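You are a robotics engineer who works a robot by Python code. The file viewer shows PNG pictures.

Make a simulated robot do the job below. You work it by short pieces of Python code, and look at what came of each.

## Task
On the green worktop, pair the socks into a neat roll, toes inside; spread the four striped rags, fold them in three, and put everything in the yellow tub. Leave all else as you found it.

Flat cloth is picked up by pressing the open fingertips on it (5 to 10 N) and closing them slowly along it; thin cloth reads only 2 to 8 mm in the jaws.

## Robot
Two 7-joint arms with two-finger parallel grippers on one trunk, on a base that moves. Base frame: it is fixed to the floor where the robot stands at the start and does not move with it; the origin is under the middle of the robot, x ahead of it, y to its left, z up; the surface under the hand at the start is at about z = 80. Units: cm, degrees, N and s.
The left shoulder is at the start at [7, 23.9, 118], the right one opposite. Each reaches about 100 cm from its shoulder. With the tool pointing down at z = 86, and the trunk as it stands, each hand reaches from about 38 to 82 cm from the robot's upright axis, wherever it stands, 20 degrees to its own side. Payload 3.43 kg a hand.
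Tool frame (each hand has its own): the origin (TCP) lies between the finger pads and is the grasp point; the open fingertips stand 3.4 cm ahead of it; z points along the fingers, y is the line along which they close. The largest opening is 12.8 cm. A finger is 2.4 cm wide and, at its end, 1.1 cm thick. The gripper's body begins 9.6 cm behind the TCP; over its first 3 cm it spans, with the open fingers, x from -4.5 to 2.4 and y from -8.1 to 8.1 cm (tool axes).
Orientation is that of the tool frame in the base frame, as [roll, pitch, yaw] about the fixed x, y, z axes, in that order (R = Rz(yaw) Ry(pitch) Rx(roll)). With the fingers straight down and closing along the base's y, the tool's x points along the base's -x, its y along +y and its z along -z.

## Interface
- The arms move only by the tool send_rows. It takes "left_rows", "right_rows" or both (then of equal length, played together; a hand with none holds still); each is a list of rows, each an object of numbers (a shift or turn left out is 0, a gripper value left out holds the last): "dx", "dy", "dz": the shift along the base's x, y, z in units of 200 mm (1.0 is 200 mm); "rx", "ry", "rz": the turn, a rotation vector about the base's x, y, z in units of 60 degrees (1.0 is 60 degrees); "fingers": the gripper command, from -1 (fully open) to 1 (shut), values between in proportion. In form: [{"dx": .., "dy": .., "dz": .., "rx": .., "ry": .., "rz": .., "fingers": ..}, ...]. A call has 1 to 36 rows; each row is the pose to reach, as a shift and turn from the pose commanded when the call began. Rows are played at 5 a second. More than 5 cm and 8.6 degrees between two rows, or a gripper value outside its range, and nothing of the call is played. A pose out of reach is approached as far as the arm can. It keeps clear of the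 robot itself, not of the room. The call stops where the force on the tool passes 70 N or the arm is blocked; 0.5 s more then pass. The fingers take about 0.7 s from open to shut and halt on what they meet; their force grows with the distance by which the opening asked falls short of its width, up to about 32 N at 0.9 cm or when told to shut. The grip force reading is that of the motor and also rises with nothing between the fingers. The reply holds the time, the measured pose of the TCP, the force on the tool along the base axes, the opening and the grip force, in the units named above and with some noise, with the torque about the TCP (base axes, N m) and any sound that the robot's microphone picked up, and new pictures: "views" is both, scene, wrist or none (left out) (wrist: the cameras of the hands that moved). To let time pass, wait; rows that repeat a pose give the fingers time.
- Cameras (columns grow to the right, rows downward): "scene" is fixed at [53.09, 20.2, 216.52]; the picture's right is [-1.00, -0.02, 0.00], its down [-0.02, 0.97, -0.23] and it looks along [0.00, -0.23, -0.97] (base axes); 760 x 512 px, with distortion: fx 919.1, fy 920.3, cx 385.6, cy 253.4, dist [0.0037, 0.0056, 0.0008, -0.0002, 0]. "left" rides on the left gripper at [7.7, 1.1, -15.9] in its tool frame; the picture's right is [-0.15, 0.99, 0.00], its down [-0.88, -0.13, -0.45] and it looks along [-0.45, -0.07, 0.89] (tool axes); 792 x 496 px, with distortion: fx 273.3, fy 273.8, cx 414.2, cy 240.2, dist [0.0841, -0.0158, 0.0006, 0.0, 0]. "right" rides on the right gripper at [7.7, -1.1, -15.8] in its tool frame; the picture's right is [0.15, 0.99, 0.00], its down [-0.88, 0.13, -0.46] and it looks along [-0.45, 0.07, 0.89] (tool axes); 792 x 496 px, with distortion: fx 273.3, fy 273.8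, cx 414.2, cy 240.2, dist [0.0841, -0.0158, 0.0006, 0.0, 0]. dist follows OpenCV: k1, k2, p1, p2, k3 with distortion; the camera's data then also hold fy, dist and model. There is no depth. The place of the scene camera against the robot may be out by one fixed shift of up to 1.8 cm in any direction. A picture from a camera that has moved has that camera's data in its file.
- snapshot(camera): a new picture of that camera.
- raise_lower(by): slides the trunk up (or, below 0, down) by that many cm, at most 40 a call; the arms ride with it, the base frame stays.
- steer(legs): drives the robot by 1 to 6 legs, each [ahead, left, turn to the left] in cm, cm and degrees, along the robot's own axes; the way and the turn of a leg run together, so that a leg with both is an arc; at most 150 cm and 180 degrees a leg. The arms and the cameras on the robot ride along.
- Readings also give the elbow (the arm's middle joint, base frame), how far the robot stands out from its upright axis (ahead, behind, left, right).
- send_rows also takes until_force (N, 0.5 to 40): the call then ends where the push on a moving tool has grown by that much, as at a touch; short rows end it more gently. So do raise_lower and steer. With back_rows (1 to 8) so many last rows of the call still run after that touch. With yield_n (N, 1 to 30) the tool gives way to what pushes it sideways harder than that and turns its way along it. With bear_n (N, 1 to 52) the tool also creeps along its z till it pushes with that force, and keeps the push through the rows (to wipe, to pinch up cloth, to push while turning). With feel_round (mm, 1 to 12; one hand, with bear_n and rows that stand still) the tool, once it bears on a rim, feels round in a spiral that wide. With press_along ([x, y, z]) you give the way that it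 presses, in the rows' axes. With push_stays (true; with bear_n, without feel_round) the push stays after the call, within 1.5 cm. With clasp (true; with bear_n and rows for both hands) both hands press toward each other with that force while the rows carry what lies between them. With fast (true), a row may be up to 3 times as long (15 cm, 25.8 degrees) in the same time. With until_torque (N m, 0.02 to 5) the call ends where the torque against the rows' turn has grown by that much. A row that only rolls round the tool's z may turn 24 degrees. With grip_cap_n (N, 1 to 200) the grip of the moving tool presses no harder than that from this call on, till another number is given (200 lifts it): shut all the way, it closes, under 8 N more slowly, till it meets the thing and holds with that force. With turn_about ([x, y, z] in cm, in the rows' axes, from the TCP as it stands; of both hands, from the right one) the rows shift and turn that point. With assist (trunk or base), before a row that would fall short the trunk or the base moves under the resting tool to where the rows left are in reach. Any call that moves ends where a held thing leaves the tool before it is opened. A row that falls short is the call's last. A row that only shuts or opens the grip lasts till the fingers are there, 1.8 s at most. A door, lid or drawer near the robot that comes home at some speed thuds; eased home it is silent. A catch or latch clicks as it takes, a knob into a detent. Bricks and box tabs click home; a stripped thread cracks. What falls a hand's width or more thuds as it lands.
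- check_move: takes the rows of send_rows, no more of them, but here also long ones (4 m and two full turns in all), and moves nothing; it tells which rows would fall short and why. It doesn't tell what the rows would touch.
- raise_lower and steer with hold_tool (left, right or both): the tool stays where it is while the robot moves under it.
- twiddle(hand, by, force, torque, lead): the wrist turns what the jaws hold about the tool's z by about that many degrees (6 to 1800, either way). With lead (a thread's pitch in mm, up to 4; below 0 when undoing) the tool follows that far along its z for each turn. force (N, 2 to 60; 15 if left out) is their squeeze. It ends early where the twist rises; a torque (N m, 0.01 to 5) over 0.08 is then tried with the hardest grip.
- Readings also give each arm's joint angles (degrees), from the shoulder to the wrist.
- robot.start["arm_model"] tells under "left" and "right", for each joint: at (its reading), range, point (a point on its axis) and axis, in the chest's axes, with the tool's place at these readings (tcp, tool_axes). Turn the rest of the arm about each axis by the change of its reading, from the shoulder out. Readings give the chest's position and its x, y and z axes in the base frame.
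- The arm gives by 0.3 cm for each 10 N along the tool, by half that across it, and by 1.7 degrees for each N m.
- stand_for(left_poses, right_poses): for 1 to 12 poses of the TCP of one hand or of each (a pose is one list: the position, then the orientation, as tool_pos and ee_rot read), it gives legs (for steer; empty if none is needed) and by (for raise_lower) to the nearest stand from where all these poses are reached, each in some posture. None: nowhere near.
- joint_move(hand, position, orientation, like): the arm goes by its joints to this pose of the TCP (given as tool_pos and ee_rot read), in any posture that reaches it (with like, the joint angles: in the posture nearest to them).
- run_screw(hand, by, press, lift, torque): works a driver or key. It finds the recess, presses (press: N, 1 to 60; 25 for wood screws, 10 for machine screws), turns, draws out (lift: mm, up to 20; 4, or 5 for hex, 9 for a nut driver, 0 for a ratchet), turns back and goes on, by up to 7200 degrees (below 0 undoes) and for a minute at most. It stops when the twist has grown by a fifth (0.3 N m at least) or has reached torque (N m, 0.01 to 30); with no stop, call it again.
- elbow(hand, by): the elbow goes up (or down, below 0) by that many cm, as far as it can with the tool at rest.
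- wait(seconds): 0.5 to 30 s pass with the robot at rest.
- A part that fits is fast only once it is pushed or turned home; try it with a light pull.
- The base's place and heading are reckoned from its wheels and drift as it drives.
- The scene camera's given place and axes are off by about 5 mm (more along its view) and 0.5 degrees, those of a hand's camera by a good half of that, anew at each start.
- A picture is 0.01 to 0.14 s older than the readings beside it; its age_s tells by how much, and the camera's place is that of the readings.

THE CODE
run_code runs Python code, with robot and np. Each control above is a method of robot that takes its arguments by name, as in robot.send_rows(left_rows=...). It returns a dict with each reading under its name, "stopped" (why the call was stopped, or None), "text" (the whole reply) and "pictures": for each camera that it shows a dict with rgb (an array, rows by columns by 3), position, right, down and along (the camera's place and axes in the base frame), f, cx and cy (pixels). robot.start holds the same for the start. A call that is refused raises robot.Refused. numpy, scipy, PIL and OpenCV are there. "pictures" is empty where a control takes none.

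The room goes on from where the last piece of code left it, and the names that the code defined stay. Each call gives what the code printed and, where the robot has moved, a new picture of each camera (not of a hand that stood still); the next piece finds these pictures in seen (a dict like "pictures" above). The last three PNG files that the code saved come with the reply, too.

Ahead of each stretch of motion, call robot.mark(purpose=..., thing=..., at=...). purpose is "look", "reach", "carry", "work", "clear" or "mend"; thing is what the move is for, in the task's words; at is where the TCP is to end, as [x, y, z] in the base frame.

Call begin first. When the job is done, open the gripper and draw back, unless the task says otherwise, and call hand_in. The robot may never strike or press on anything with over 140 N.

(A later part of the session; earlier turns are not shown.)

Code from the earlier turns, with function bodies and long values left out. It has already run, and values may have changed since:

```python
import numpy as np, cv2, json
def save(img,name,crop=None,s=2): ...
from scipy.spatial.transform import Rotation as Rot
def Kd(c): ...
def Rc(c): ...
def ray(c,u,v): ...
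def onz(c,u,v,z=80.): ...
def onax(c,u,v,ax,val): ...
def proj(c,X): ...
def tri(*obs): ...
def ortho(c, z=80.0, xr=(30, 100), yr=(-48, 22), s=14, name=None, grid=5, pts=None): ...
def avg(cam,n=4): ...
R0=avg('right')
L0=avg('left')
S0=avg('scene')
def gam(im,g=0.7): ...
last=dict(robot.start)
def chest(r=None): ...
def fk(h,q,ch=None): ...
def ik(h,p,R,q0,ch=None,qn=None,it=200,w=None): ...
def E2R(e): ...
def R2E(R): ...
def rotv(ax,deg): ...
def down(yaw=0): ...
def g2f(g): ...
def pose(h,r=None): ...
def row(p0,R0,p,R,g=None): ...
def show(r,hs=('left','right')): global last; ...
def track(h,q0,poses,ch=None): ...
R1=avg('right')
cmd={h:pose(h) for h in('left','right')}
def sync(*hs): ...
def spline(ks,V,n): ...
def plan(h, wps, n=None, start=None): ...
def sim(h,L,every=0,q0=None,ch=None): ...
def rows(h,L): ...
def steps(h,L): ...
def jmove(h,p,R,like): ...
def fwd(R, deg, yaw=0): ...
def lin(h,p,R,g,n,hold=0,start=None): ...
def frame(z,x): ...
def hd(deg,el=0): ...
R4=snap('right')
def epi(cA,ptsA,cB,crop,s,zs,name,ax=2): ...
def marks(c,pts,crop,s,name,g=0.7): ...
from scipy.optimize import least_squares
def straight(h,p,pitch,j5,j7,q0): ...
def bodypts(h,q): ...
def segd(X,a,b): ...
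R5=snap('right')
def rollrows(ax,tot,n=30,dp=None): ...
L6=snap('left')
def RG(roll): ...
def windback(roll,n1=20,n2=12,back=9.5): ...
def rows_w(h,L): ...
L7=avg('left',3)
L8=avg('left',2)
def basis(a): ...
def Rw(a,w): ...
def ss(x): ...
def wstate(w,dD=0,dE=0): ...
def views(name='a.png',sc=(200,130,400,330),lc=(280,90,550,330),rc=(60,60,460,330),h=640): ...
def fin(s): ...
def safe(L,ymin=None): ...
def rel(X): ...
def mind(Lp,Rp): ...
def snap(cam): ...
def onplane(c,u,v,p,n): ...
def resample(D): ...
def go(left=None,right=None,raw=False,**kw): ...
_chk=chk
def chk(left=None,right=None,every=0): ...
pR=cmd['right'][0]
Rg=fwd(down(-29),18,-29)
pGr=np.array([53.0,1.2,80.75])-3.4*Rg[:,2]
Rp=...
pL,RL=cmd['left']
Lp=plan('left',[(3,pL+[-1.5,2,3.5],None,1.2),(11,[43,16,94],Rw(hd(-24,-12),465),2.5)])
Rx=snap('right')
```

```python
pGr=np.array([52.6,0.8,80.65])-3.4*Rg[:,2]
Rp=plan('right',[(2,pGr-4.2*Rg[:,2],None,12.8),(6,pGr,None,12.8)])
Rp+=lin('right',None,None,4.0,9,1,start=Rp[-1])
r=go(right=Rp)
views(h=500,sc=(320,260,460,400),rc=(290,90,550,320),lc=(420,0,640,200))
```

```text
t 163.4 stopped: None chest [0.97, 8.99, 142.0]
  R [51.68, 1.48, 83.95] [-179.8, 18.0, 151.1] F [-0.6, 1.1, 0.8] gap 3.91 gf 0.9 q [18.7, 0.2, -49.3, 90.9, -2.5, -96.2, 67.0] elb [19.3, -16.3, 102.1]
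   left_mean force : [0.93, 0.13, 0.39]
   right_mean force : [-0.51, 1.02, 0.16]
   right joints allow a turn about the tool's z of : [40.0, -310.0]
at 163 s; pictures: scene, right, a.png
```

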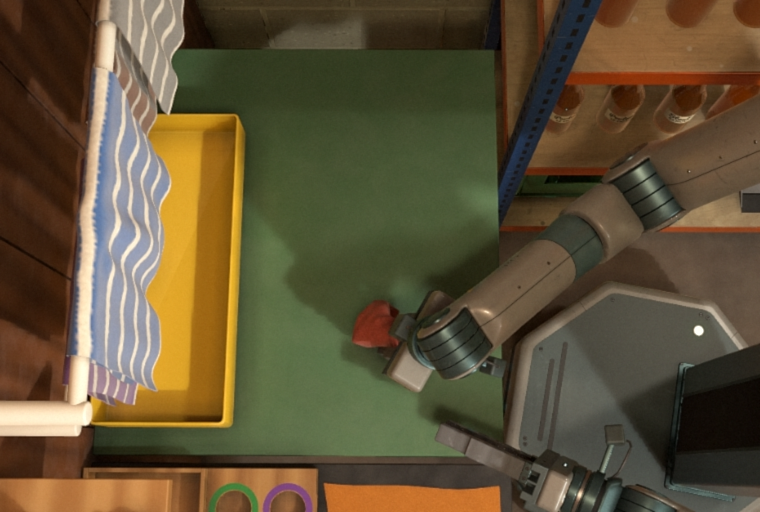

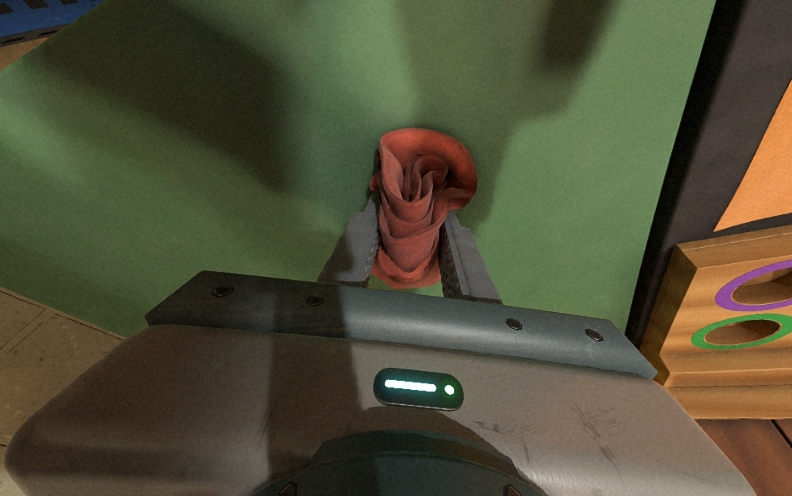

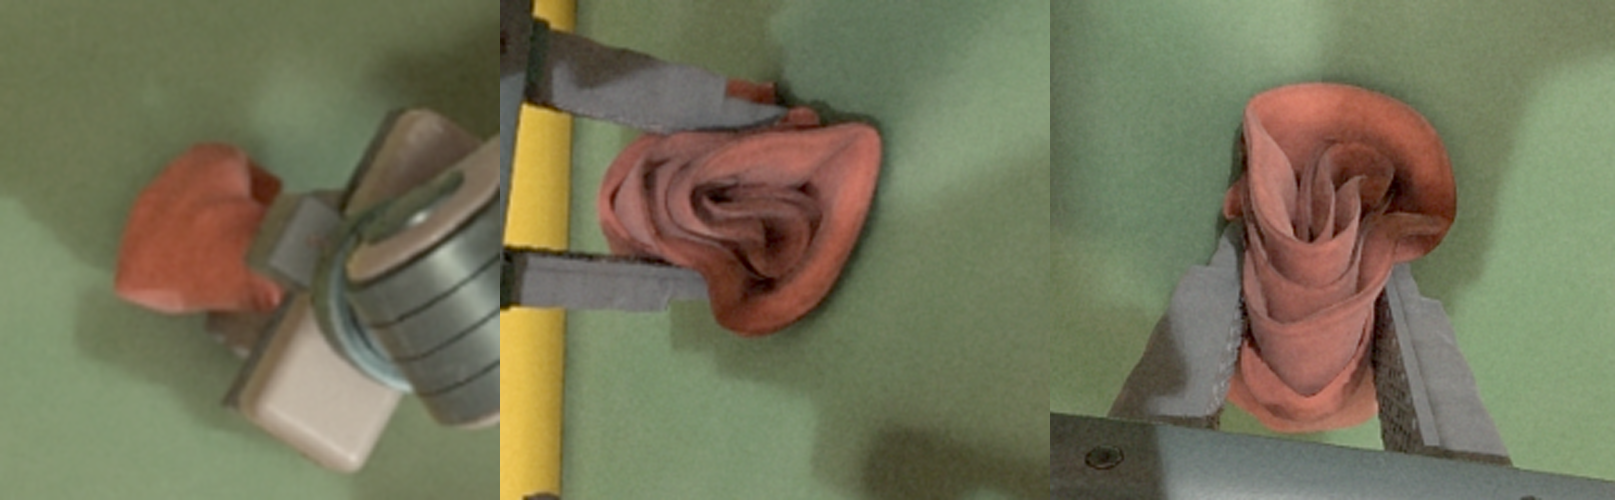

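```python
pR=cmd['right'][0]
Rt=fwd(down(-8),30,-8); tipT=np.array([85,-24.3,81.2]); pT=tipT-3.4*Rt[:,2]
Rp=plan('right',[(2,None,None,3.1),(3,None,None,3.1),(8,pR+[0.5,-1,6.5],fwd(down(-27),22,-27),3.1),(22,[68,-20,93],Rt,3.1)])
RLr=frame(hd(-12,20),hd(78))
Lp=plan('left',[(4,[43,17,96],Rw(hd(-24,-10),445),2.5),(14,[47,17,101],Rw(hd(-20,5),360),2.5),(26,[54,15,102],RLr,3.0)])
chk(Lp,Rp); safe(Rp); print(mind(Lp,Rp))
ch=(chest()[0]-[0,0,9],chest()[1]); print(ik('right',pT,Rt,sim('right',Rp),ch))
```

```text
steps left 26 (np.float64(0.77), np.float64(9.66))
 sim left err 0.03 margins [ 31.   0. 134.  22.  98.  79.  69.] q end [-17.7 -23.   12.6 101.9 -48.1  35.6 -58.1] elb end [-1.000e-01  1.710e+01  1.032e+02] elb y 17.1 40.9 zmin 103.2
 steps right 26 (np.float64(2.55), np.float64(1.93))
 sim right err 0.01 margins [ 85.  23.  97.  43. 145.  12. 105.] q end [ 34.2  19.5 -41.5  86.5  18.8 -76.6  36.1] elb end [ 25.7 -32.3 109.5] elb y -32.3 -16.3 zmin 102.3
 check: every row is in reach
 shelf clearance -2.5 elbow end [ 25.7 -32.3 109.5]
[ 9.  9. 10. 10. 10.  9.  9.  8.  9.  9. 10. 12. 13. 15. 17. 20. 22. 23.
 25. 27. 28. 28.]
 sim right err 0.01 margins [ 85.  23.  97.  43. 145.  12. 105.] q end [ 34.2  19.5 -41.5  86.5  18.8 -76.6  36.1] elb end [ 25.7 -32.3 109.5] elb y -32.3 -16.3 zmin 102.3
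(array([ 54.7,   6.6, -40.5,  37.8,  26.4, -55.7,  19. ]), 0.0, array([ 38.4, -25. , 110.5]))
at 163 s; pictures: scene
```

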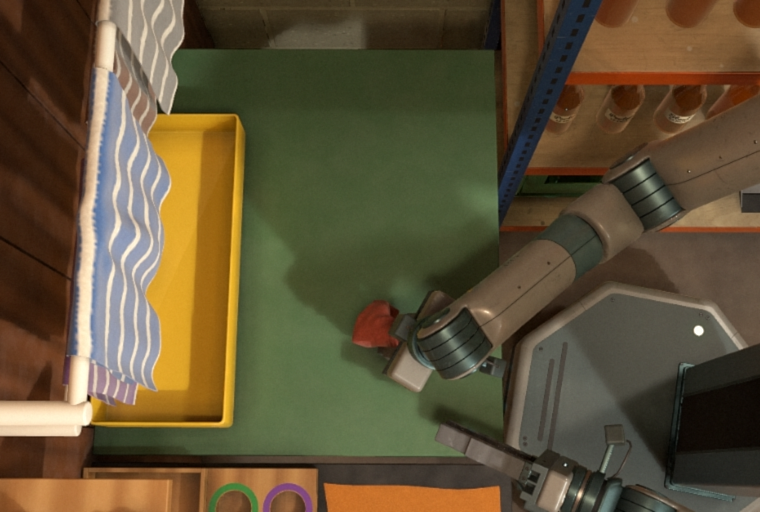

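```python
Rm=fwd(down(-18),28,-18)
Rp=plan('right',[(2,None,None,3.1),(3,None,None,3.1),(8,pR+[1,-0.3,6.5],fwd(down(-27),22,-27),3.1),(18,[70,-5,93],Rm,3.1)])
chk(right=Rp); safe(Rp); q1=sim('right',Rp)
q2,e,el=ik('right',Rp[-1][0],Rm,q1,ch); print(q2,el)
Rp2=plan('right',[(8,[81,-19,92.5],Rt,3.1),(12,pT+[0,0.3,5],None,3.1),(17,pT,None,3.1)],start=Rp[-1])
sim('right',Rp2,3,q0=q2,ch=ch)
robot.mark(purpose='carry',thing='socks',at=[float(v) for v in pT.round(1)])
r=go(right=Rp)
views(h=500,sc=(200,200,400,400),rc=(290,90,550,320),lc=None)
```

```text
steps right 18 (np.float64(2.54), np.float64(1.37))
 sim right err 0.01 margins [ 85.  23.  97.  46. 158.  12. 105.] q end [ 37.7   1.2 -45.6  75.7   5.5 -84.6  51.2] elb end [ 31.  -19.3 109.6] elb y -19.3 -16.3 zmin 102.3
 check: every row is in reach
 shelf clearance 9.9 elbow end [ 31.  -19.3 109.6]
 sim right err 0.01 margins [ 85.  23.  97.  46. 158.  12. 105.] q end [ 37.7   1.2 -45.6  75.7   5.5 -84.6  51.2] elb end [ 31.  -19.3 109.6] elb y -19.3 -16.3 zmin 102.3
[ 41.9   1.4 -43.5  84.7   8.1 -96.7  49.9] [ 33.3 -20.  102.8]
    0 [70.8 -5.9 93. ] [ 42.4   2.1 -43.1  83.7   9.  -95.3  48.6] 0.0 [ 33.5 -20.5 103.1]
    3 [ 75.2 -11.2  92.9] [ 45.9   5.7 -40.9  76.4  14.4 -86.8  39.9] 0.0 [ 34.8 -23.6 105.2]
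    6 [ 80.  -17.4  92.6] [ 50.6   8.2 -38.9  64.8  20.4 -76.9  29.3] 0.0 [ 36.5 -25.9 108. ]
    9 [ 82.5 -22.   91.2] [ 53.6   8.7 -37.8  53.9  23.4 -69.6  23. ] 0.0 [ 37.7 -26.5 110. ]
    12 [ 83.3 -23.9  88.1] [ 54.3   7.9 -37.5  45.7  24.3 -63.   19.7] 0.0 [ 38.1 -26.  110.4]
    15 [ 83.3 -24.   84.7] [ 54.1   6.3 -37.6  39.   24.3 -57.2  18.1] 0.0 [ 38.3 -24.8 110.2]
    16 [ 83.3 -24.1  84.1] [ 54.2   6.  -37.6  37.8  24.3 -56.2  17.8] 0.01 [ 38.4 -24.6 110.2]
 sim right err 0.01 margins [108.  25. 104.  36. 140.  20. 123.] q end [ 54.2   6.  -37.6  37.8  24.3 -56.2  17.8] elb end [ 38.4 -24.6 110.2] elb y -26.5 -20.5 zmin 103.1
t 168.1 stopped: None chest [1.06, 8.96, 142.06]
  R [70.02, -4.83, 92.98] [179.9, 27.9, 161.9] F [0.3, 1.4, -1.2] gap 3.1 gf 1.2 q [37.0, 1.1, -45.1, 77.2, 4.7, -85.4, 51.1] elb [30.9, -19.3, 109.2]
   right joints allow a turn about the tool's z of : [70.0, -280.0]
at 169 s; pictures: scene, right, a.png
```

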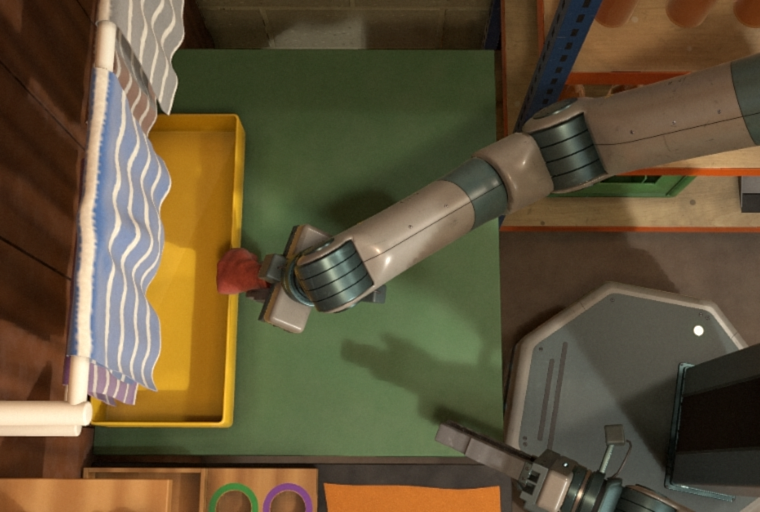

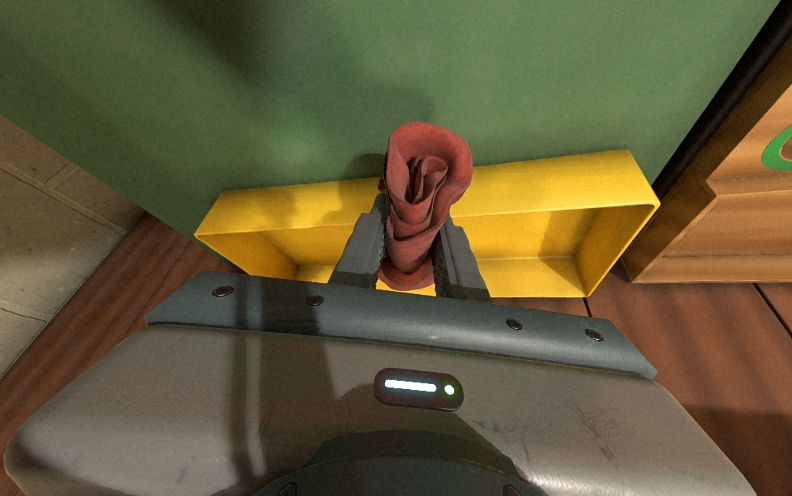

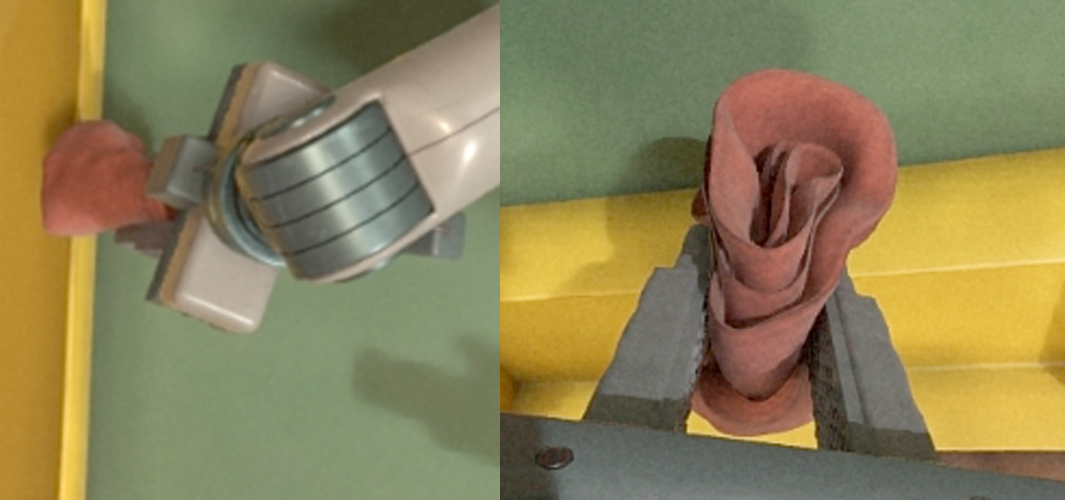

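```python
Rx=snap('right')
print([onz(Rx,*p,z).round(1) for p,z in(((195,235),86.3),((660,204),86.3),((220,190),80),((627,150),80),((578,257),80.3))])
r=robot.raise_lower(by=-9,hold_tool='both'); show(r)
tipT=np.array([85.2,-21.5,81.3]); pT=tipT-3.4*Rt[:,2]
Rp2=plan('right',[(7,[81,-17,92.8],Rt,3.1),(11,pT+[0,0.3,5],None,3.1),(16,pT,None,3.1)])
chk(right=Rp2)
if safe(Rp2)>3:
    r=go(right=Rp2)
    views(h=500,sc=(130,100,330,300),rc=(250,60,590,320),lc=None)
```

```text
[array([ 76.5, -31.3,  86.3]), array([76.5, 13.6, 86.3]), array([ 75.8, -31. ,  80. ]), array([76. , 13.2, 80. ]), array([94.3, 13.9, 80.3])]
t 174.8 stopped: None chest [1.05, 8.96, 133.35]
  L [42.97, 16.12, 94.04] [-102.5, -14.8, -110.7] F [0.8, -0.4, 0.2] gap 2.58 gf 0.1 q [-35.2, 7.0, -13.1, 135.3, -3.4, -21.4, 106.6] elb [-9.0, 39.6, 96.7]
  R [70.01, -4.82, 93.08] [179.9, 28.0, 161.9] F [-0.3, 2.0, -0.5] gap 3.1 gf 0.9 q [41.5, 1.6, -43.8, 85.9, 7.9, -97.2, 50.5] elb [33.4, -20.1, 102.8]
 steps right 16 (np.float64(2.9), np.float64(2.05))
 sim right err 0.01 margins [108.  25. 104.  36. 141.  20. 123.] q end [ 54.1   4.  -38.8  37.7  22.7 -56.4  20.5] elb end [ 38.7 -23.1 110.4] elb y -25.3 -20.6 zmin 103.4
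 check: every row is in reach
 shelf clearance 5.1 elbow end [ 38.7 -23.1 110.4]
t 179.2 stopped: None chest [1.05, 8.92, 133.35]
  R [83.57, -21.06, 84.39] [180.0, 30.0, 171.9] F [0.2, 2.2, 2.6] gap 3.1 gf 0.7 q [52.9, 4.4, -37.3, 41.2, 21.0, -58.5, 21.1] elb [38.4, -23.4, 109.6]
   right joints allow a turn about the tool's z of : [180.0, -210.0]
at 179 s; pictures: scene, right, a.png
```

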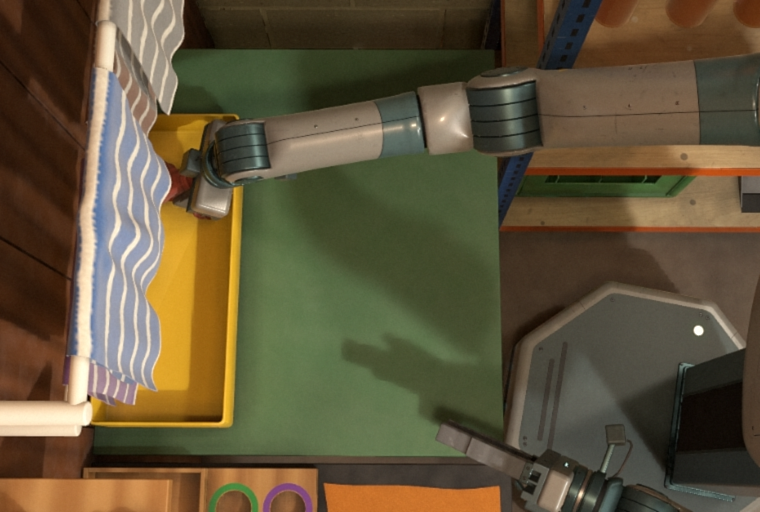

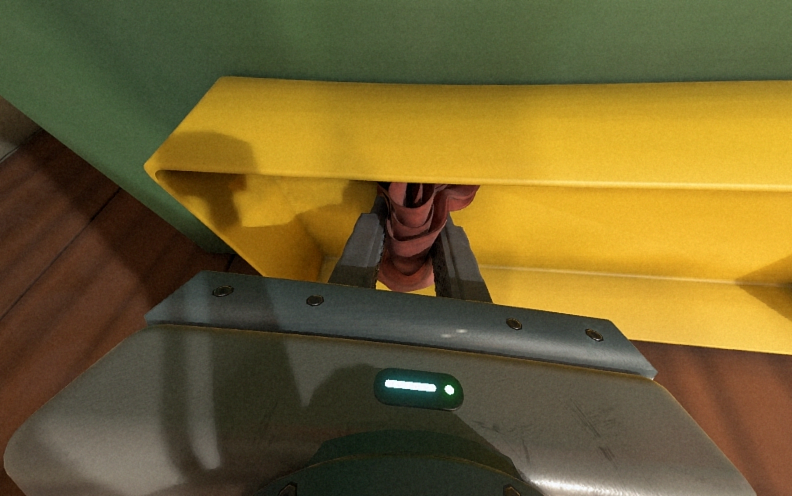

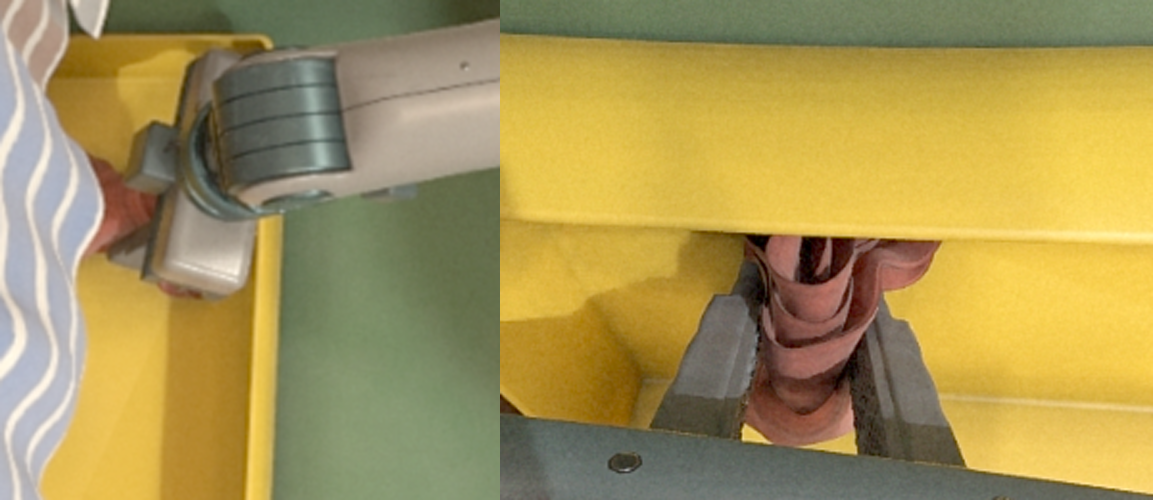

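```python
robot.mark(purpose='clear',thing='socks',at=[76,-22,96])
pR=cmd['right'][0]; uT=hd(-98)
Rp=lin('right',pR+[0,0,0.6]+0.3*uT,None,3.6,2)
Rp+=lin('right',pR+[0,0,0.6]+2.9*uT,None,9.0,7,start=Rp[-1])
Rp+=plan('right',[(7,Rp[-1][0]-10.5*Rt[:,2],None,9.0)],start=Rp[-1])
if safe(Rp)>2:
    r=go(right=Rp)
    views(h=500,sc=(130,100,330,300),rc=(300,90,560,310),lc=None)
```

```text
shelf clearance -0.5 elbow end [ 34.2 -30.2 107.5]
at 179 s; pictures: none, as the robot has not moved
```

```python
Rp=lin('right',pR+[0,0,0.6]+0.3*uT,None,3.6,2)
Rp+=lin('right',pR+[0,0,0.6]+2.9*uT,None,9.0,7,start=Rp[-1])
p1=Rp[-1][0]
Rp+=plan('right',[(5,p1+[-1.2,0.2,6.5],None,9.0),(8,p1+[-2.5,3,9.5],fwd(down(-14),33,-14),9.0)],start=Rp[-1])
if safe(Rp)>2:
    r=go(right=Rp)
    views(h=500,sc=(130,100,330,300),rc=(260,90,560,310),lc=None)
```

```text
shelf clearance 2.6 elbow end [ 36.1 -27.1 108.2]
t 183.1 stopped: None chest [1.09, 8.89, 133.02]
  R [80.63, -21.05, 94.31] [179.8, 32.8, 166.2] F [-0.2, 1.7, -1.4] gap 9.03 gf 0.1 q [50.2, 10.5, -37.2, 68.3, 17.4, -77.9, 33.3] elb [36.2, -27.6, 107.8]
   right joints allow a turn about the tool's z of : [170.0, -240.0]
at 183 s; pictures: scene, right, a.png
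```

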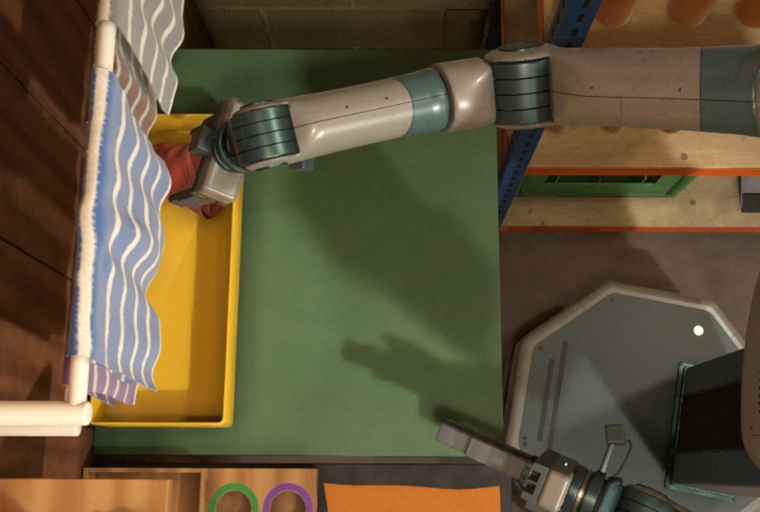

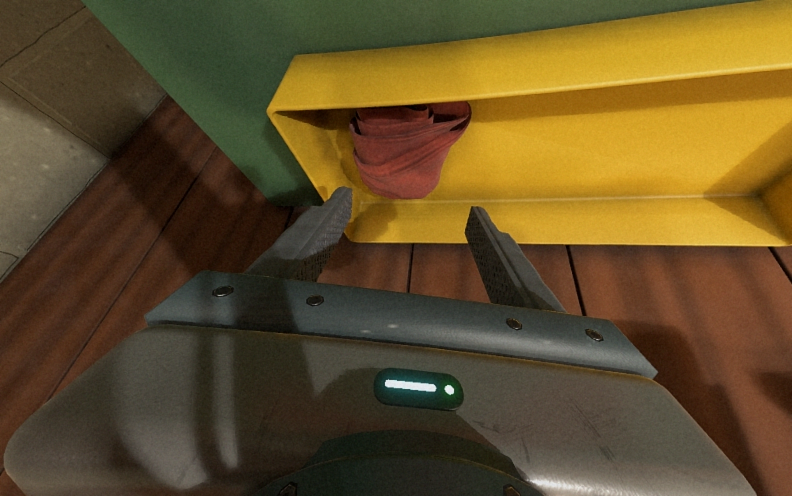

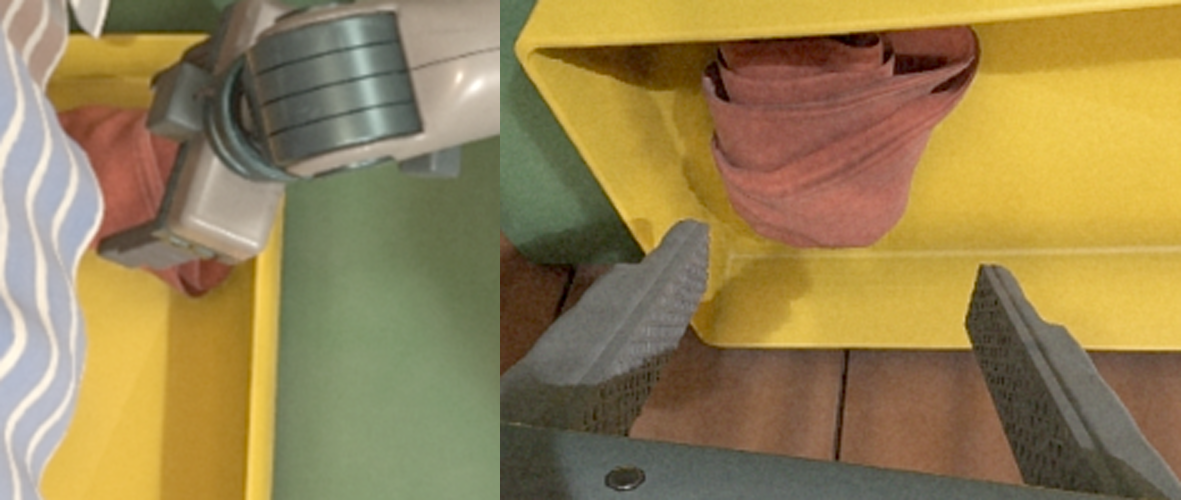

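```python
Lx=snap('left'); Sx=snap('scene')
S0c=dict(S0); 
print('purple FL',tri((L6,579,260),(L7,623,263),(Lx,305,207),(S0,135,403)))
print('purple FR',tri((L6,438,179),(L7,470,141),(L8,497,156)))
print('brown FL',tri((L6,419.5,167),(L7,447,118),(L8,466,126)))
print('brown FR',tri((L6,319,100),(L7,321,-6)), onax(L6,319,100,0,83.7).round(1))
print('grey FR',tri((L6,263,209),(L7,252,146),(L8,226,156)),'grey FL',tri((L8,332,304),(S0,169,113)))
print('blue FR',tri((R5,378,87),(S0,160,160)))
def Rside(h,z): 
    z=np.array(z,float); return frame(z,np.cross([0,0,1.],z)*(1 if h=='left' else -1))
RL_=Rside('left',hd(-12,35)); RR_=Rside('right',hd(3,35))
tl=np.array([79.0,12.0,104.5]); tr=np.array([79.5,-8.4,105])
Lp=plan('left',[(8,[50,17,99],Rw(hd(-22,0),410),2.6),(17,[63,15,101],Rw(hd(-17,15),340),2.6),(27,tl-3.4*RL_[:,2],RL_,3.0)])
Rp=plan('right',[(7,[77,-12,97],fwd(down(-10),68,-10),6),(15,[76,-8.5,100.5],Rw(hd(-3,15),35),4),(24,tr-3.4*RR_[:,2],RR_,3.0)])
chk(Lp,Rp,every=6); safe(Rp)
```

```text
purple FL (array([ 83.1 ,  12.81, 105.72]), [0.27, 0.27, 0.35, 0.36])
purple FR (array([ 82.85, -10.19, 106.28]), [0.06, 0.07, 0.11])
brown FL (array([ 84.01, -14.41, 106.68]), [0.02, 0.06, 0.06])
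brown FR (array([ 80.94, -33.75, 105.12]), [0.77, 0.77]) [ 83.7 -37.3 106.4]
grey FR (array([ 75.55, -37.57, 128.45]), [0.08, 0.08, 0.08]) grey FL (array([ 73.28, -12.91, 136.52]), [1.02, 1.02])
blue FR (array([ 76.07,  -5.87, 129.59]), [3.76, 3.76])
 steps left 27 (np.float64(1.69), np.float64(9.3))
    0 [43.4 16.1 94.3] [-33.9   7.3 -13.3 135.1  -4.9 -22.  105. ] 0.0 [-8.3 39.6 95.9]
    6 [48.9 17.  98.6] [-25.7  13.1 -15.2 132.5 -24.1 -17.8  85.7] 0.0 [-1.8 42.7 93.9]
    12 [ 56.9  16.1 100.3] [-14.7  10.4 -14.  121.2 -49.6  -9.3  64.9] 0.0 [ 5.4 39.5 91.4]
    18 [ 66.   14.5 101.4] [ -3.2 -17.    8.3 105.2 -73.6  17.4  26.1] 0.0 [10.5 19.2 91.9]
    24 [ 74.9  12.8 102.4] [ 15.4 -23.   24.5  78.7 -49.5  41.5 -54.5] 0.0 [22.3 13.7 95.4]
    26 [ 76.3  12.6 102.5] [ 18.5 -22.2  26.8  74.1 -50.1  45.7 -62.7] 0.0 [24.4 13.9 95.9]
 sim left err 0.08 margins [ 32.   0. 120.   9.  90.  69.  67.] q end [ 18.5 -22.2  26.8  74.1 -50.1  45.7 -62.7] elb end [24.4 13.9 95.9] elb y 13.7 43.0 zmin 90.3
 steps right 27 (np.float64(1.85), np.float64(7.83))
    0 [ 80.3 -20.4  94.5] [ 48.9  10.5 -37.8  69.9  15.2 -76.1  34.9] 0.0 [ 35.4 -27.5 107.2]
    6 [ 77. -12.  97.] [ 33.8  10.6 -44.3  89.1 -19.2 -58.6  53. ] 0.0 [ 27.5 -25.9  99.1]
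    12 [76.1 -8.8 99.7] [ 29.4  11.1 -50.6  81.1 -71.9 -40.5  72.5] 0.0 [ 24.6 -25.5  97.1]
    18 [ 76.3  -8.5 101.9] [ 33.9  10.7 -58.   70.1 -96.7 -49.9  62.5] 0.0 [ 27.2 -25.4  98.7]
    24 [ 76.7  -8.5 103. ] [  38.4   10.2  -63.2   59.3 -110.8  -57.7   54.6] 0.0 [ 29.6 -25.4 100.6]
    26 [ 76.7  -8.5 103. ] [  38.4   10.2  -63.2   59.3 -110.8  -57.7   54.6] 0.0 [ 29.6 -25.4 100.6]
 sim right err 0.01 margins [95. 33. 84. 55. 53. 39. 98.] q end [  38.4   10.2  -63.2   59.3 -110.8  -57.7   54.6] elb end [ 29.6 -25.4 100.6] elb y -27.6 -25.2 zmin 97.0
 check: every row is in reach
 shelf clearance 1.7 elbow end [ 29.7 -25.4 100.6]
at 183 s; pictures: scene
```

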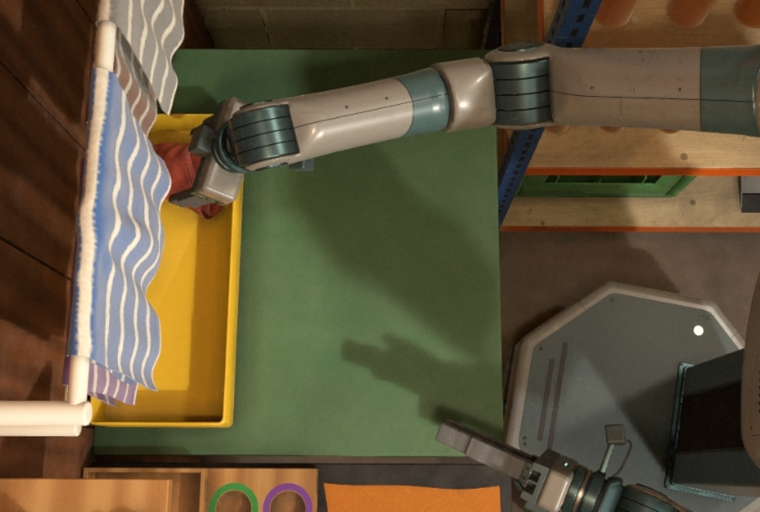

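```python
def jpath(h,qg,n=9,show_=True):
    q0=np.array(last[h+'_joint angles']); out=[]
    for s in np.linspace(0,1,n):
        q=q0+(qg-q0)*s; t,T,pts,_=fk(h,q); out.append(bodypts(h,q))
        if show_: print('  tip',(t+3.4*T[:,2]).round(0),'cam',(t+T@[8,0,-16]).round(0),'wr',pts[5].round(0),'elb',pts[3].round(0))
    return np.vstack(out)
def ikj5(h,p,R,q0,j5=0):
    def f(x):
        t,T,_,_=fk(h,x); return np.r_[t-p,20*Rot.from_matrix(R@T.T).as_rotvec(),0.05*(x[4]-j5)]
    s=least_squares(f,q0); return s.x.round(1),round(float(np.linalg.norm(s.fun[:6])),2),fk(h,s.x)[2][3].round(1)
RL_=Rside('left',hd(-14,33)); RR_=Rside('right',hd(5,33))
tl=np.array([77.0,12.6,103.3]); tr=np.array([77.0,-9.0,103.8])
ql,e,el=ikj5('left',tl-3.4*RL_[:,2],RL_,[20,-5,-5,70,0,60,-90]); print(ql,e,el); jpath('left',ql,7)
qr,e,el=ikj5('right',tr-3.4*RR_[:,2],RR_,[20,-5,-5,70,0,60,-90]); print(qr,e,el); _=jpath('right',qr,9)
```

```text
[ 11.1  -2.7  -4.6  78.7  -0.   32.9 -92.1] 0.0 [22.6 27.  91.8]
  tip [46. 15. 94.] cam [ 26.  15. 100.] wr [21. 25. 99.] elb [-9. 40. 96.]
  tip [52. 14. 93.] cam [31. 15. 92.] wr [27. 24. 95.] elb [-4. 38. 94.]
  tip [58. 14. 94.] cam [38. 16. 87.] wr [32. 23. 92.] elb [ 1. 35. 92.]
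  tip [63. 13. 95.] cam [46. 19. 84.] wr [38. 22. 90.] elb [ 6. 33. 91.]
  tip [68. 13. 97.] cam [54. 22. 85.] wr [44. 21. 89.] elb [12. 31. 90.]
  tip [ 73.  13. 100.] cam [60. 24. 88.] wr [50. 20. 88.] elb [17. 29. 91.]
  tip [ 77.  13. 103.] cam [63. 24. 93.] wr [55. 18. 89.] elb [23. 27. 92.]
[ 19.6  -5.5 -14.3  66.6   0.   35.9 -90.4] 0.0 [ 21.1 -14.   94.1]
  tip [ 82. -21.  92.] cam [ 65. -17. 104.] wr [ 68. -18. 115.] elb [ 36. -28. 108.]
  tip [ 85. -18.  92.] cam [ 66. -18. 100.] wr [ 67. -17. 111.] elb [ 35. -26. 106.]
  tip [ 88. -14.  92.] cam [ 67. -18.  97.] wr [ 66. -16. 108.] elb [ 33. -24. 104.]
  tip [ 89. -12.  94.] cam [ 69. -18.  95.] wr [ 64. -15. 105.] elb [ 32. -23. 102.]
  tip [ 89. -10.  96.] cam [ 70. -18.  94.] wr [ 63. -15. 102.] elb [ 30. -21. 100.]
  tip [88. -9. 98.] cam [ 70. -18.  93.] wr [ 61. -14.  98.] elb [ 28. -19.  98.]
  tip [ 85.  -8. 100.] cam [ 68. -19.  93.] wr [ 59. -13.  95.] elb [ 26. -18.  96.]
  tip [ 82.  -9. 102.] cam [ 66. -19.  93.] wr [ 57. -12.  92.] elb [ 23. -16.  95.]
  tip [ 77.  -9. 104.] cam [ 61. -18.  93.] wr [ 54. -11.  89.] elb [ 21. -14.  94.]
at 183 s; pictures: none, as the robot has not moved
```

```python
print('box top corner',tri((L0,445,91),(S0,318,468)))
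print('shelf corner',tri((Lx,228,257),(S0,169,480),(R4,315,64)))
print('lower bracket',tri((Lx,181,223),(S0,80,429)))
print('wall foot',onz(R1,313,180,0).round(1),onz(R1,305,20,0).round(1),onz(R0,297,195,0).round(1))
save(gam(Lx['rgb']),'a.png',(100,60,480,360),s=3)
```

```text
box top corner (array([62.69, 19.59, 85.47]), [0.26, 0.26])
shelf corner (array([ 75.7 ,  21.18, 115.48]), [0.66, 0.46, 0.74])
lower bracket (array([ 82.95,  16.4 , 125.34]), [0.02, 0.02])
wall foot [ 97.6 -80.6   0. ] [ 36.8 -81.1   0. ] [ 98.6 -80.5   0. ]
at 183 s; pictures: a.png
```

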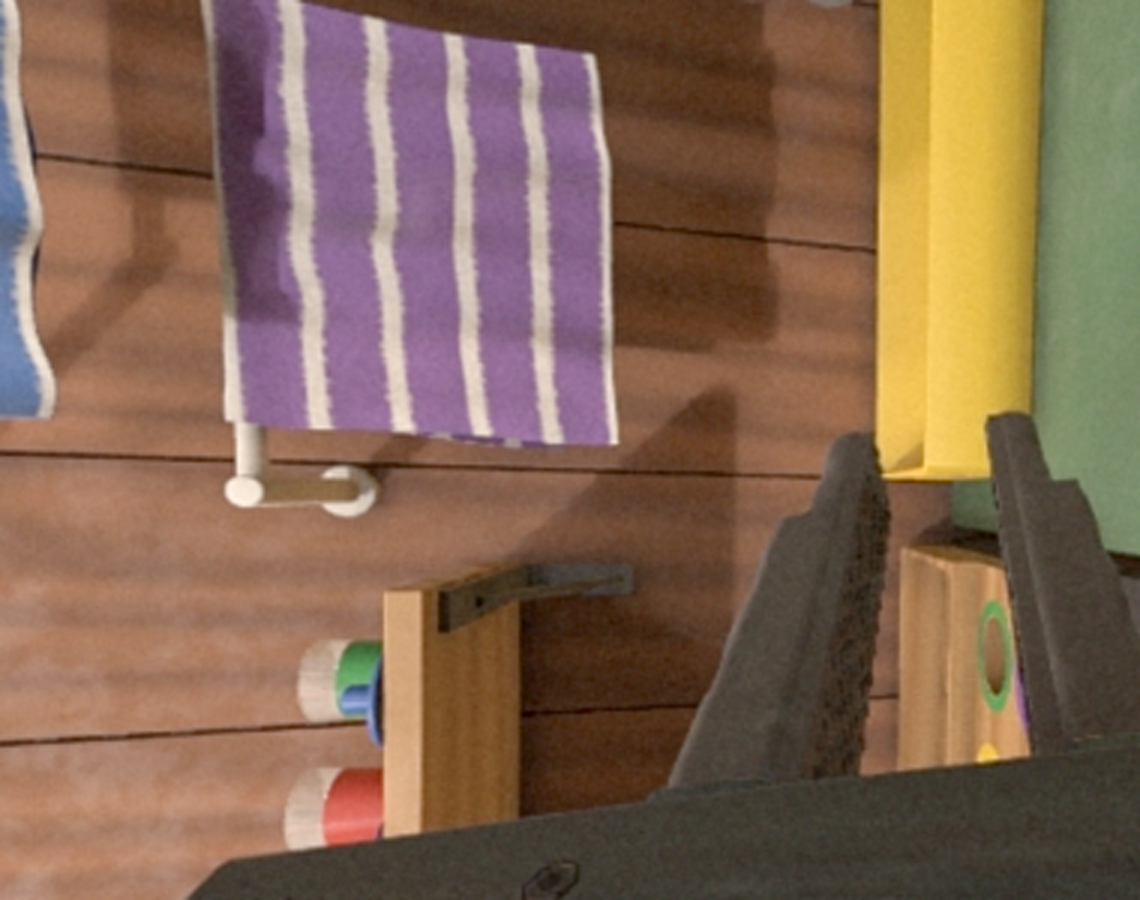

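```python
RL_=Rside('left',hd(-14,26)); RR_=Rside('right',hd(4,28))
tl=np.array([77.0,12.6,104.3]); tr=np.array([76.5,-9.0,104.0])
ql,e,el=ikj5('left',tl-3.4*RL_[:,2],RL_,[20,-5,-5,70,0,60,-90]); print(ql,e,el,jpath('left',ql,15,False)[:,2].min())
qr,e,el=ikj5('right',tr-3.4*RR_[:,2],RR_,[20,-5,-5,70,0,60,-90]); print(qr,e,el)
robot.mark(purpose='reach',thing='purple striped rag',at=[82,-8.6,106.5])
r=jmove('right',tr-3.4*RR_[:,2],RR_,qr)
robot.mark(purpose='reach',thing='purple striped rag',at=[82,11.2,106])
r=jmove('left',tl-3.4*RL_[:,2],RL_,ql)
```

```text
[  8.7  -2.9  -4.5  88.4  -0.   18.5 -92.4] 0.0 [20.8 27.2 91.3] 84.54410149237383
[ 16.5  -5.8 -13.8  74.8   0.   25.7 -91.6] 0.0 [ 19.1 -13.5  93.2]
Traceback (most recent call last):
  File "code77", line 7, in <module>
    r=jmove('right',tr-3.4*RR_[:,2],RR_,qr)
  File "code8", line 68, in jmove
    r=robot.joint_move(hand=h,position=[float(v) for v in p],orientation=[float(v) for v in R2E(R)],like=[float(v) for v in like]); show(r,(h,))
Refused: it found no way there; nothing moved
at 183 s; pictures: scene
```

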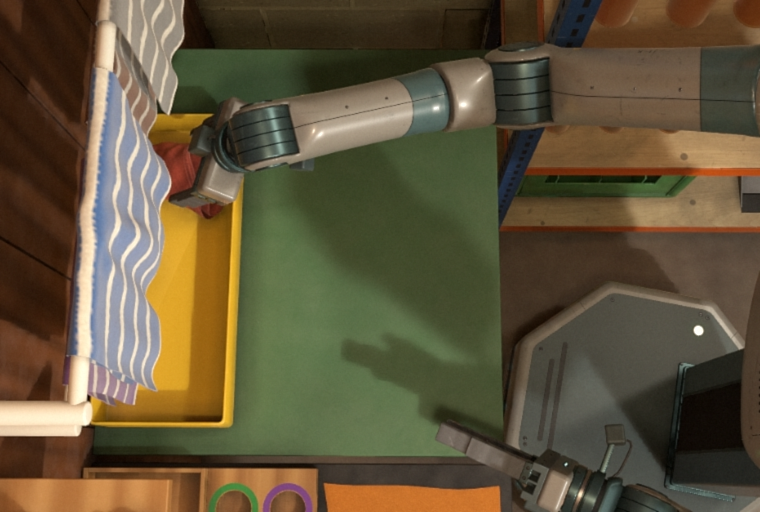

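```python
def jposes(h,qs,ks,g0,g1,q0=None):
    q0=np.array(last[h+'_joint angles'] if q0 is None else q0,float)
    Q=spline([0]+ks,[q0]+[np.array(q,float) for q in qs],ks[-1]); t0,T0,_,_=fk(h,q0); dp=cmd[h][0]-t0; dR=Rot.from_matrix(cmd[h][1]@T0.T).as_rotvec()
    L=[]
    for i,q in enumerate(Q):
        s=1-(i+1)/len(Q); t,T,_,_=fk(h,q); L.append((t+dp*s,Rot.from_rotvec(dR*s).as_matrix()@T,g0+(g1-g0)*(1-s)))
    return L
RL_=Rside('left',hd(-14,33)); RR_=Rside('right',hd(4,33))
tl=np.array([78.0,12.6,104.0]); tr=np.array([77.5,-9.0,104.3])
ql,e,el=ikj5('left',tl-3.4*RL_[:,2],RL_,[20,-5,-5,70,0,60,-90]); qr,e,el=ikj5('right',tr-3.4*RR_[:,2],RR_,[20,-5,-5,70,0,60,-90]); print(ql,qr)
for qm in([30,-6,-14,85,0,-75,-90],[30,-12,-8,88,0,-70,-90],[28,-14,-10,85,-10,-70,-90]):
    Rp=jposes('right',[qm,qr],[16,32],9,3); print(np.array([p for p,_,_ in Rp])[::4].round(0).tolist()); sim('right',Rp,4); safe(Rp)
```

```text
[ 12.4  -2.6  -4.4  78.1  -0.   32.1 -91.9] [ 20.1  -6.4 -13.6  66.4  -0.   35.4 -91.5]
[[81.0, -21.0, 94.0], [80.0, -17.0, 95.0], [79.0, -13.0, 95.0], [77.0, -11.0, 94.0], [75.0, -11.0, 91.0], [78.0, -10.0, 91.0], [81.0, -9.0, 95.0], [77.0, -9.0, 101.0]]
    0 [ 80.5 -20.6  94.3] [ 50.5  10.3 -38.3  67.2  17.9 -76.7  30.6] 0.0 [ 36.1 -27.5 108.1]
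    4 [ 80.  -16.5  94.6] [ 51.4  12.7 -46.7  71.7  22.7 -73.3   9.8] 0.0 [ 35.9 -28.9 108.5]
    8 [ 78.7 -12.9  94.8] [ 53.7  16.7 -58.2  77.8  26.8 -68.3 -16.5] 0.0 [ 35.7 -31.5 109.8]
    12 [ 76.6 -11.5  93.5] [ 55.8  20.4 -68.1  82.8  27.5 -64.5 -36.1] 0.0 [ 35.3 -33.9 111. ]
    16 [ 74.8 -10.9  90.6] [ 54.4  21.5 -71.5  84.2  25.9 -62.  -40.6] 0.0 [ 34.4 -34.5 110.1]
    20 [78.2 -9.8 90.5] [ 48.7  19.8 -69.2  80.5   5.2 -48.  -32.2] 0.0 [ 32.5 -32.9 106.7]
    24 [80.7 -9.  95.2] [ 35.3  12.8 -51.4  74.3 -46.8 -27.6  -8.6] 0.0 [ 27.7 -27.4  99.7]
    28 [ 77.4  -9.  100.7] [  32.2   11.2  -51.5   68.5 -108.3  -38.5   45.7] 0.01 [ 26.2 -25.9  98.2]
    31 [ 74.7  -9.2 102.4] [  32.5   11.8  -55.3   66.4 -116.5  -50.6   53.8] 0.0 [ 26.2 -26.2  98.3]
 sim right err 0.01 margins [ 96.  32.  76.  60.  48.  38. 118.] q end [  32.5   11.8  -55.3   66.4 -116.5  -50.6   53.8] elb end [ 26.2 -26.2  98.3] elb y -34.5 -24.4 zmin 97.5
 shelf clearance -4.0 elbow end [ 26.2 -26.2  98.3]
[[81.0, -20.0, 94.0], [81.0, -15.0, 96.0], [80.0, -10.0, 98.0], [78.0, -8.0, 98.0], [77.0, -8.0, 96.0], [80.0, -8.0, 96.0], [81.0, -9.0, 99.0], [77.0, -9.0, 102.0]]
    0 [ 80.6 -20.3  94.5] [ 50.6  10.2 -38.3  67.3  17.9 -76.5  30.7] 0.0 [ 36.2 -27.4 108.1]
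    4 [ 80.7 -14.5  96.2] [ 51.7  11.7 -45.9  72.6  23.2 -72.2  10.8] 0.0 [ 36.3 -28.3 108.6]
    8 [80.  -9.7 98.4] [ 54.1  15.3 -56.3  79.8  26.4 -65.7 -13.2] 0.0 [ 36.3 -30.6 110. ]
    12 [78.3 -8.4 98.5] [ 55.9  19.5 -65.1  85.6  24.6 -60.7 -29.4] 0.0 [ 35.7 -33.3 111.1]
    16 [77.2 -8.2 96.3] [ 54.3  20.8 -68.1  87.2  20.1 -57.8 -32.2] 0.0 [ 34.6 -34.  110.1]
    20 [79.9 -8.4 95.9] [ 48.   18.7 -65.4  82.9  -2.8 -46.3 -23.9] 0.0 [ 32.6 -32.2 106.4]
    24 [81.  -8.8 98.6] [ 35.3  11.9 -50.1  75.6 -54.2 -28.9  -0.5] 0.0 [ 28.  -26.8  99.7]
    28 [ 77.3  -9.1 101.6] [  33.3   11.8  -53.8   68.9 -105.9  -41.3   45.3] 0.0 [ 26.7 -26.3  98.7]
    31 [ 74.7  -9.2 102.4] [  33.5   12.4  -57.6   66.4 -114.1  -51.9   53. ] 0.0 [ 26.6 -26.6  98.7]
 sim right err 0.01 margins [ 98.  33.  79.  57.  50.  38. 119.] q end [  33.5   12.4  -57.6   66.4 -114.1  -51.9   53. ] elb end [ 26.6 -26.6  98.7] elb y -34.1 -25.2 zmin 98.3
 shelf clearance -3.4 elbow end [ 26.6 -26.6  98.7]
[[81.0, -20.0, 94.0], [80.0, -15.0, 95.0], [79.0, -10.0, 95.0], [77.0, -8.0, 94.0], [76.0, -8.0, 92.0], [79.0, -7.0, 93.0], [81.0, -7.0, 97.0], [77.0, -8.0, 101.0]]
    0 [ 80.6 -20.3  94.3] [ 50.5  10.1 -38.4  67.2  17.7 -76.5  30.8] 0.0 [ 36.2 -27.4 108.1]
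    4 [ 80.5 -14.7  94.9] [ 51.4  11.3 -47.4  71.7  21.  -72.5  11.5] 0.0 [ 36.2 -27.9 108.4]
    8 [79.2 -9.8 95.3] [ 53.8  14.  -59.4  77.8  22.6 -68.1 -11.8] 0.0 [ 36.4 -29.5 109.5]
    12 [77.1 -8.  94.2] [ 55.9  16.9 -69.7  82.8  21.3 -66.  -28.4] 0.0 [ 36.3 -31.4 110.6]
    16 [75.9 -7.6 92.1] [ 54.9  17.8 -73.4  84.2  17.7 -63.8 -31.6] 0.0 [ 35.6 -31.9 109.9]
    20 [79.  -7.1 92.6] [ 50.1  17.  -72.4  80.5  -3.7 -50.7 -22.9] 0.0 [ 33.8 -31.1 107.1]
    24 [80.6 -7.1 96.7] [ 39.8  13.8 -61.4  74.3 -52.6 -35.2   3.4] 0.0 [ 29.8 -28.2 101.6]
    28 [ 77.3  -8.4 101.1] [ 37.3  13.8 -63.1  68.5 -97.7 -46.6  42.9] 0.0 [ 28.3 -27.9 100.4]
    31 [ 74.7  -9.2 102.4] [  37.1   14.3  -65.7   66.4 -106.3  -56.6   50.9] 0.0 [ 28.  -28.1 100.2]
 sim right err 0.01 margins [103.  33.  73.  60.  58.  38. 121.] q end [  37.1   14.3  -65.7   66.4 -106.3  -56.6   50.9] elb end [ 28.  -28.1 100.2] elb y -32.0 -27.4 zmin 100.2
 shelf clearance -1.5 elbow end [ 28.  -28.1 100.2]
at 183 s; pictures: none, as the robot has not moved
```

```python
def Rc_(head,el): z=hd(head,el); return frame(z,hd(head+90))   # camera on the left, jaws closing in the upright plane
for hR in(4,0,-4):
    RR_=Rc_(hR,33)
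    Rp=plan('right',[(13,[75,-11,93],Rc_(hR+2,-55),4),(22,[77,-9,96],Rc_(hR,-5),3),(29,tr-3.4*RR_[:,2],RR_,3)])
    print(hR,steps('right',Rp)); sim('right',Rp,5); safe(Rp)
```

```text
4 (np.float64(1.29), np.float64(7.53))
    0 [ 80.4 -20.8  94.3] [ 50.1   9.6 -36.5  67.1  16.7 -77.6  35.7] 0.0 [ 36.1 -27.  107.8]
    5 [ 77.9 -16.7  93.7] [ 45.    3.9 -28.4  72.3  10.2 -84.   62.1] 0.0 [ 34.8 -22.9 104.9]
    10 [ 75.3 -12.1  93.1] [ 37.5  -3.  -18.5  79.9   4.5 -85.3  88.1] 0.0 [ 31.9 -17.6 101.1]
    15 [ 75.5 -10.   93.4] [ 28.9  -4.3 -15.1  87.5   4.7 -69.3  92.8] 0.0 [ 27.  -16.   97.3]
    20 [76.9 -9.  95.5] [ 19.   -5.2 -15.2  86.   -3.4 -26.7  93.7] 0.0 [ 20.7 -14.2  93.9]
    25 [ 75.7  -9.1 100.1] [ 17.5  -7.2 -11.7  73.5  -6.3  18.4  92.9] 0.0 [ 19.9 -12.7  93.6]
    28 [ 74.7  -9.2 102.4] [ 19.7  -8.1 -10.6  66.4  -5.7  35.5  92.2] 0.0 [ 21.5 -12.4  94.3]
 sim right err 0.01 margins [ 83.  15. 110.  55. 147.  29.  78.] q end [ 19.7  -8.1 -10.6  66.4  -5.7  35.5  92.2] elb end [ 21.5 -12.4  94.3] elb y -27.0 -12.4 zmin 93.4
 shelf clearance 3.1 elbow end [ 21.5 -12.4  94.3]
0 (np.float64(1.29), np.float64(7.89))
    0 [ 80.4 -20.8  94.3] [ 50.    9.6 -36.5  67.1  16.6 -77.7  35.8] 0.0 [ 36.1 -27.  107.8]
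    5 [ 77.9 -16.7  93.7] [ 44.9   3.5 -28.3  72.2   9.  -84.2  64. ] 0.0 [ 34.8 -22.6 104.8]
    10 [ 75.3 -12.1  93.1] [ 37.4  -3.9 -18.5  79.7   2.  -85.6  91.6] 0.0 [ 31.9 -17.  101.1]
    15 [ 75.5 -10.   93.4] [ 28.7  -5.  -16.1  87.6   0.3 -69.5  97.8] 0.0 [ 26.9 -15.4  97.3]
    20 [76.9 -9.  95.5] [ 18.7  -6.8 -15.5  85.7 -14.5 -27.2 103. ] 0.01 [ 20.7 -12.9  93.9]
    25 [ 75.7  -9.  100.1] [ 16.5 -14.7  -2.4  73.2 -23.7  20.  100.7] 0.01 [19.9 -7.6 94.3]
    28 [ 74.6  -9.  102.4] [ 18.9 -16.    1.   66.1 -21.9  37.4  97.6] 0.0 [21.5 -7.2 95.2]
 sim right err 0.01 margins [ 82.   7. 110.  55. 140.  29.  68.] q end [ 18.9 -16.    1.   66.1 -21.9  37.4  97.6] elb end [21.5 -7.2 95.2] elb y -27.0 -7.2 zmin 93.7
 shelf clearance 3.1 elbow end [21.5 -7.2 95.2]
-4 (np.float64(1.29), np.float64(8.26))
    0 [ 80.4 -20.8  94.3] [ 50.    9.6 -36.5  67.2  16.5 -77.7  36. ] 0.0 [ 36.1 -27.  107.8]
    5 [ 77.9 -16.7  93.7] [ 44.8   3.1 -28.2  72.1   7.8 -84.5  65.8] 0.0 [ 34.8 -22.3 104.8]
    10 [ 75.3 -12.1  93.1] [ 37.4  -4.7 -18.5  79.5  -0.6 -86.   95.1] 0.0 [ 31.9 -16.4 101.1]
    15 [ 75.5 -10.1  93.4] [ 28.7  -5.8 -17.1  87.4  -4.1 -69.8 102.6] 0.0 [ 27.  -14.7  97.3]
    20 [76.9 -9.1 95.5] [ 18.7  -8.3 -16.1  85.2 -25.3 -28.4 112.5] 0.0 [ 20.8 -11.8  94.1]
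    25 [ 75.7  -8.9 100.1] [ 16.8 -23.    8.6  72.6 -40.8  24.1 107.1] 0.05 [20.5 -2.4 96.1]
    28 [ 74.7  -8.8 102.4] [ 19.6 -23.   11.6  65.4 -33.9  40.7  99.8] 0.01 [22.2 -2.8 96.8]
 sim right err 0.1 margins [ 82.   0. 110.  55. 121.  28.  56.] q end [ 19.6 -23.   11.6  65.4 -33.9  40.7  99.8] elb end [22.2 -2.8 96.8] elb y -27.0 -2.4 zmin 94.0
 shelf clearance 3.1 elbow end [22.2 -2.8 96.8]
at 183 s; pictures: none, as the robot has not moved
```

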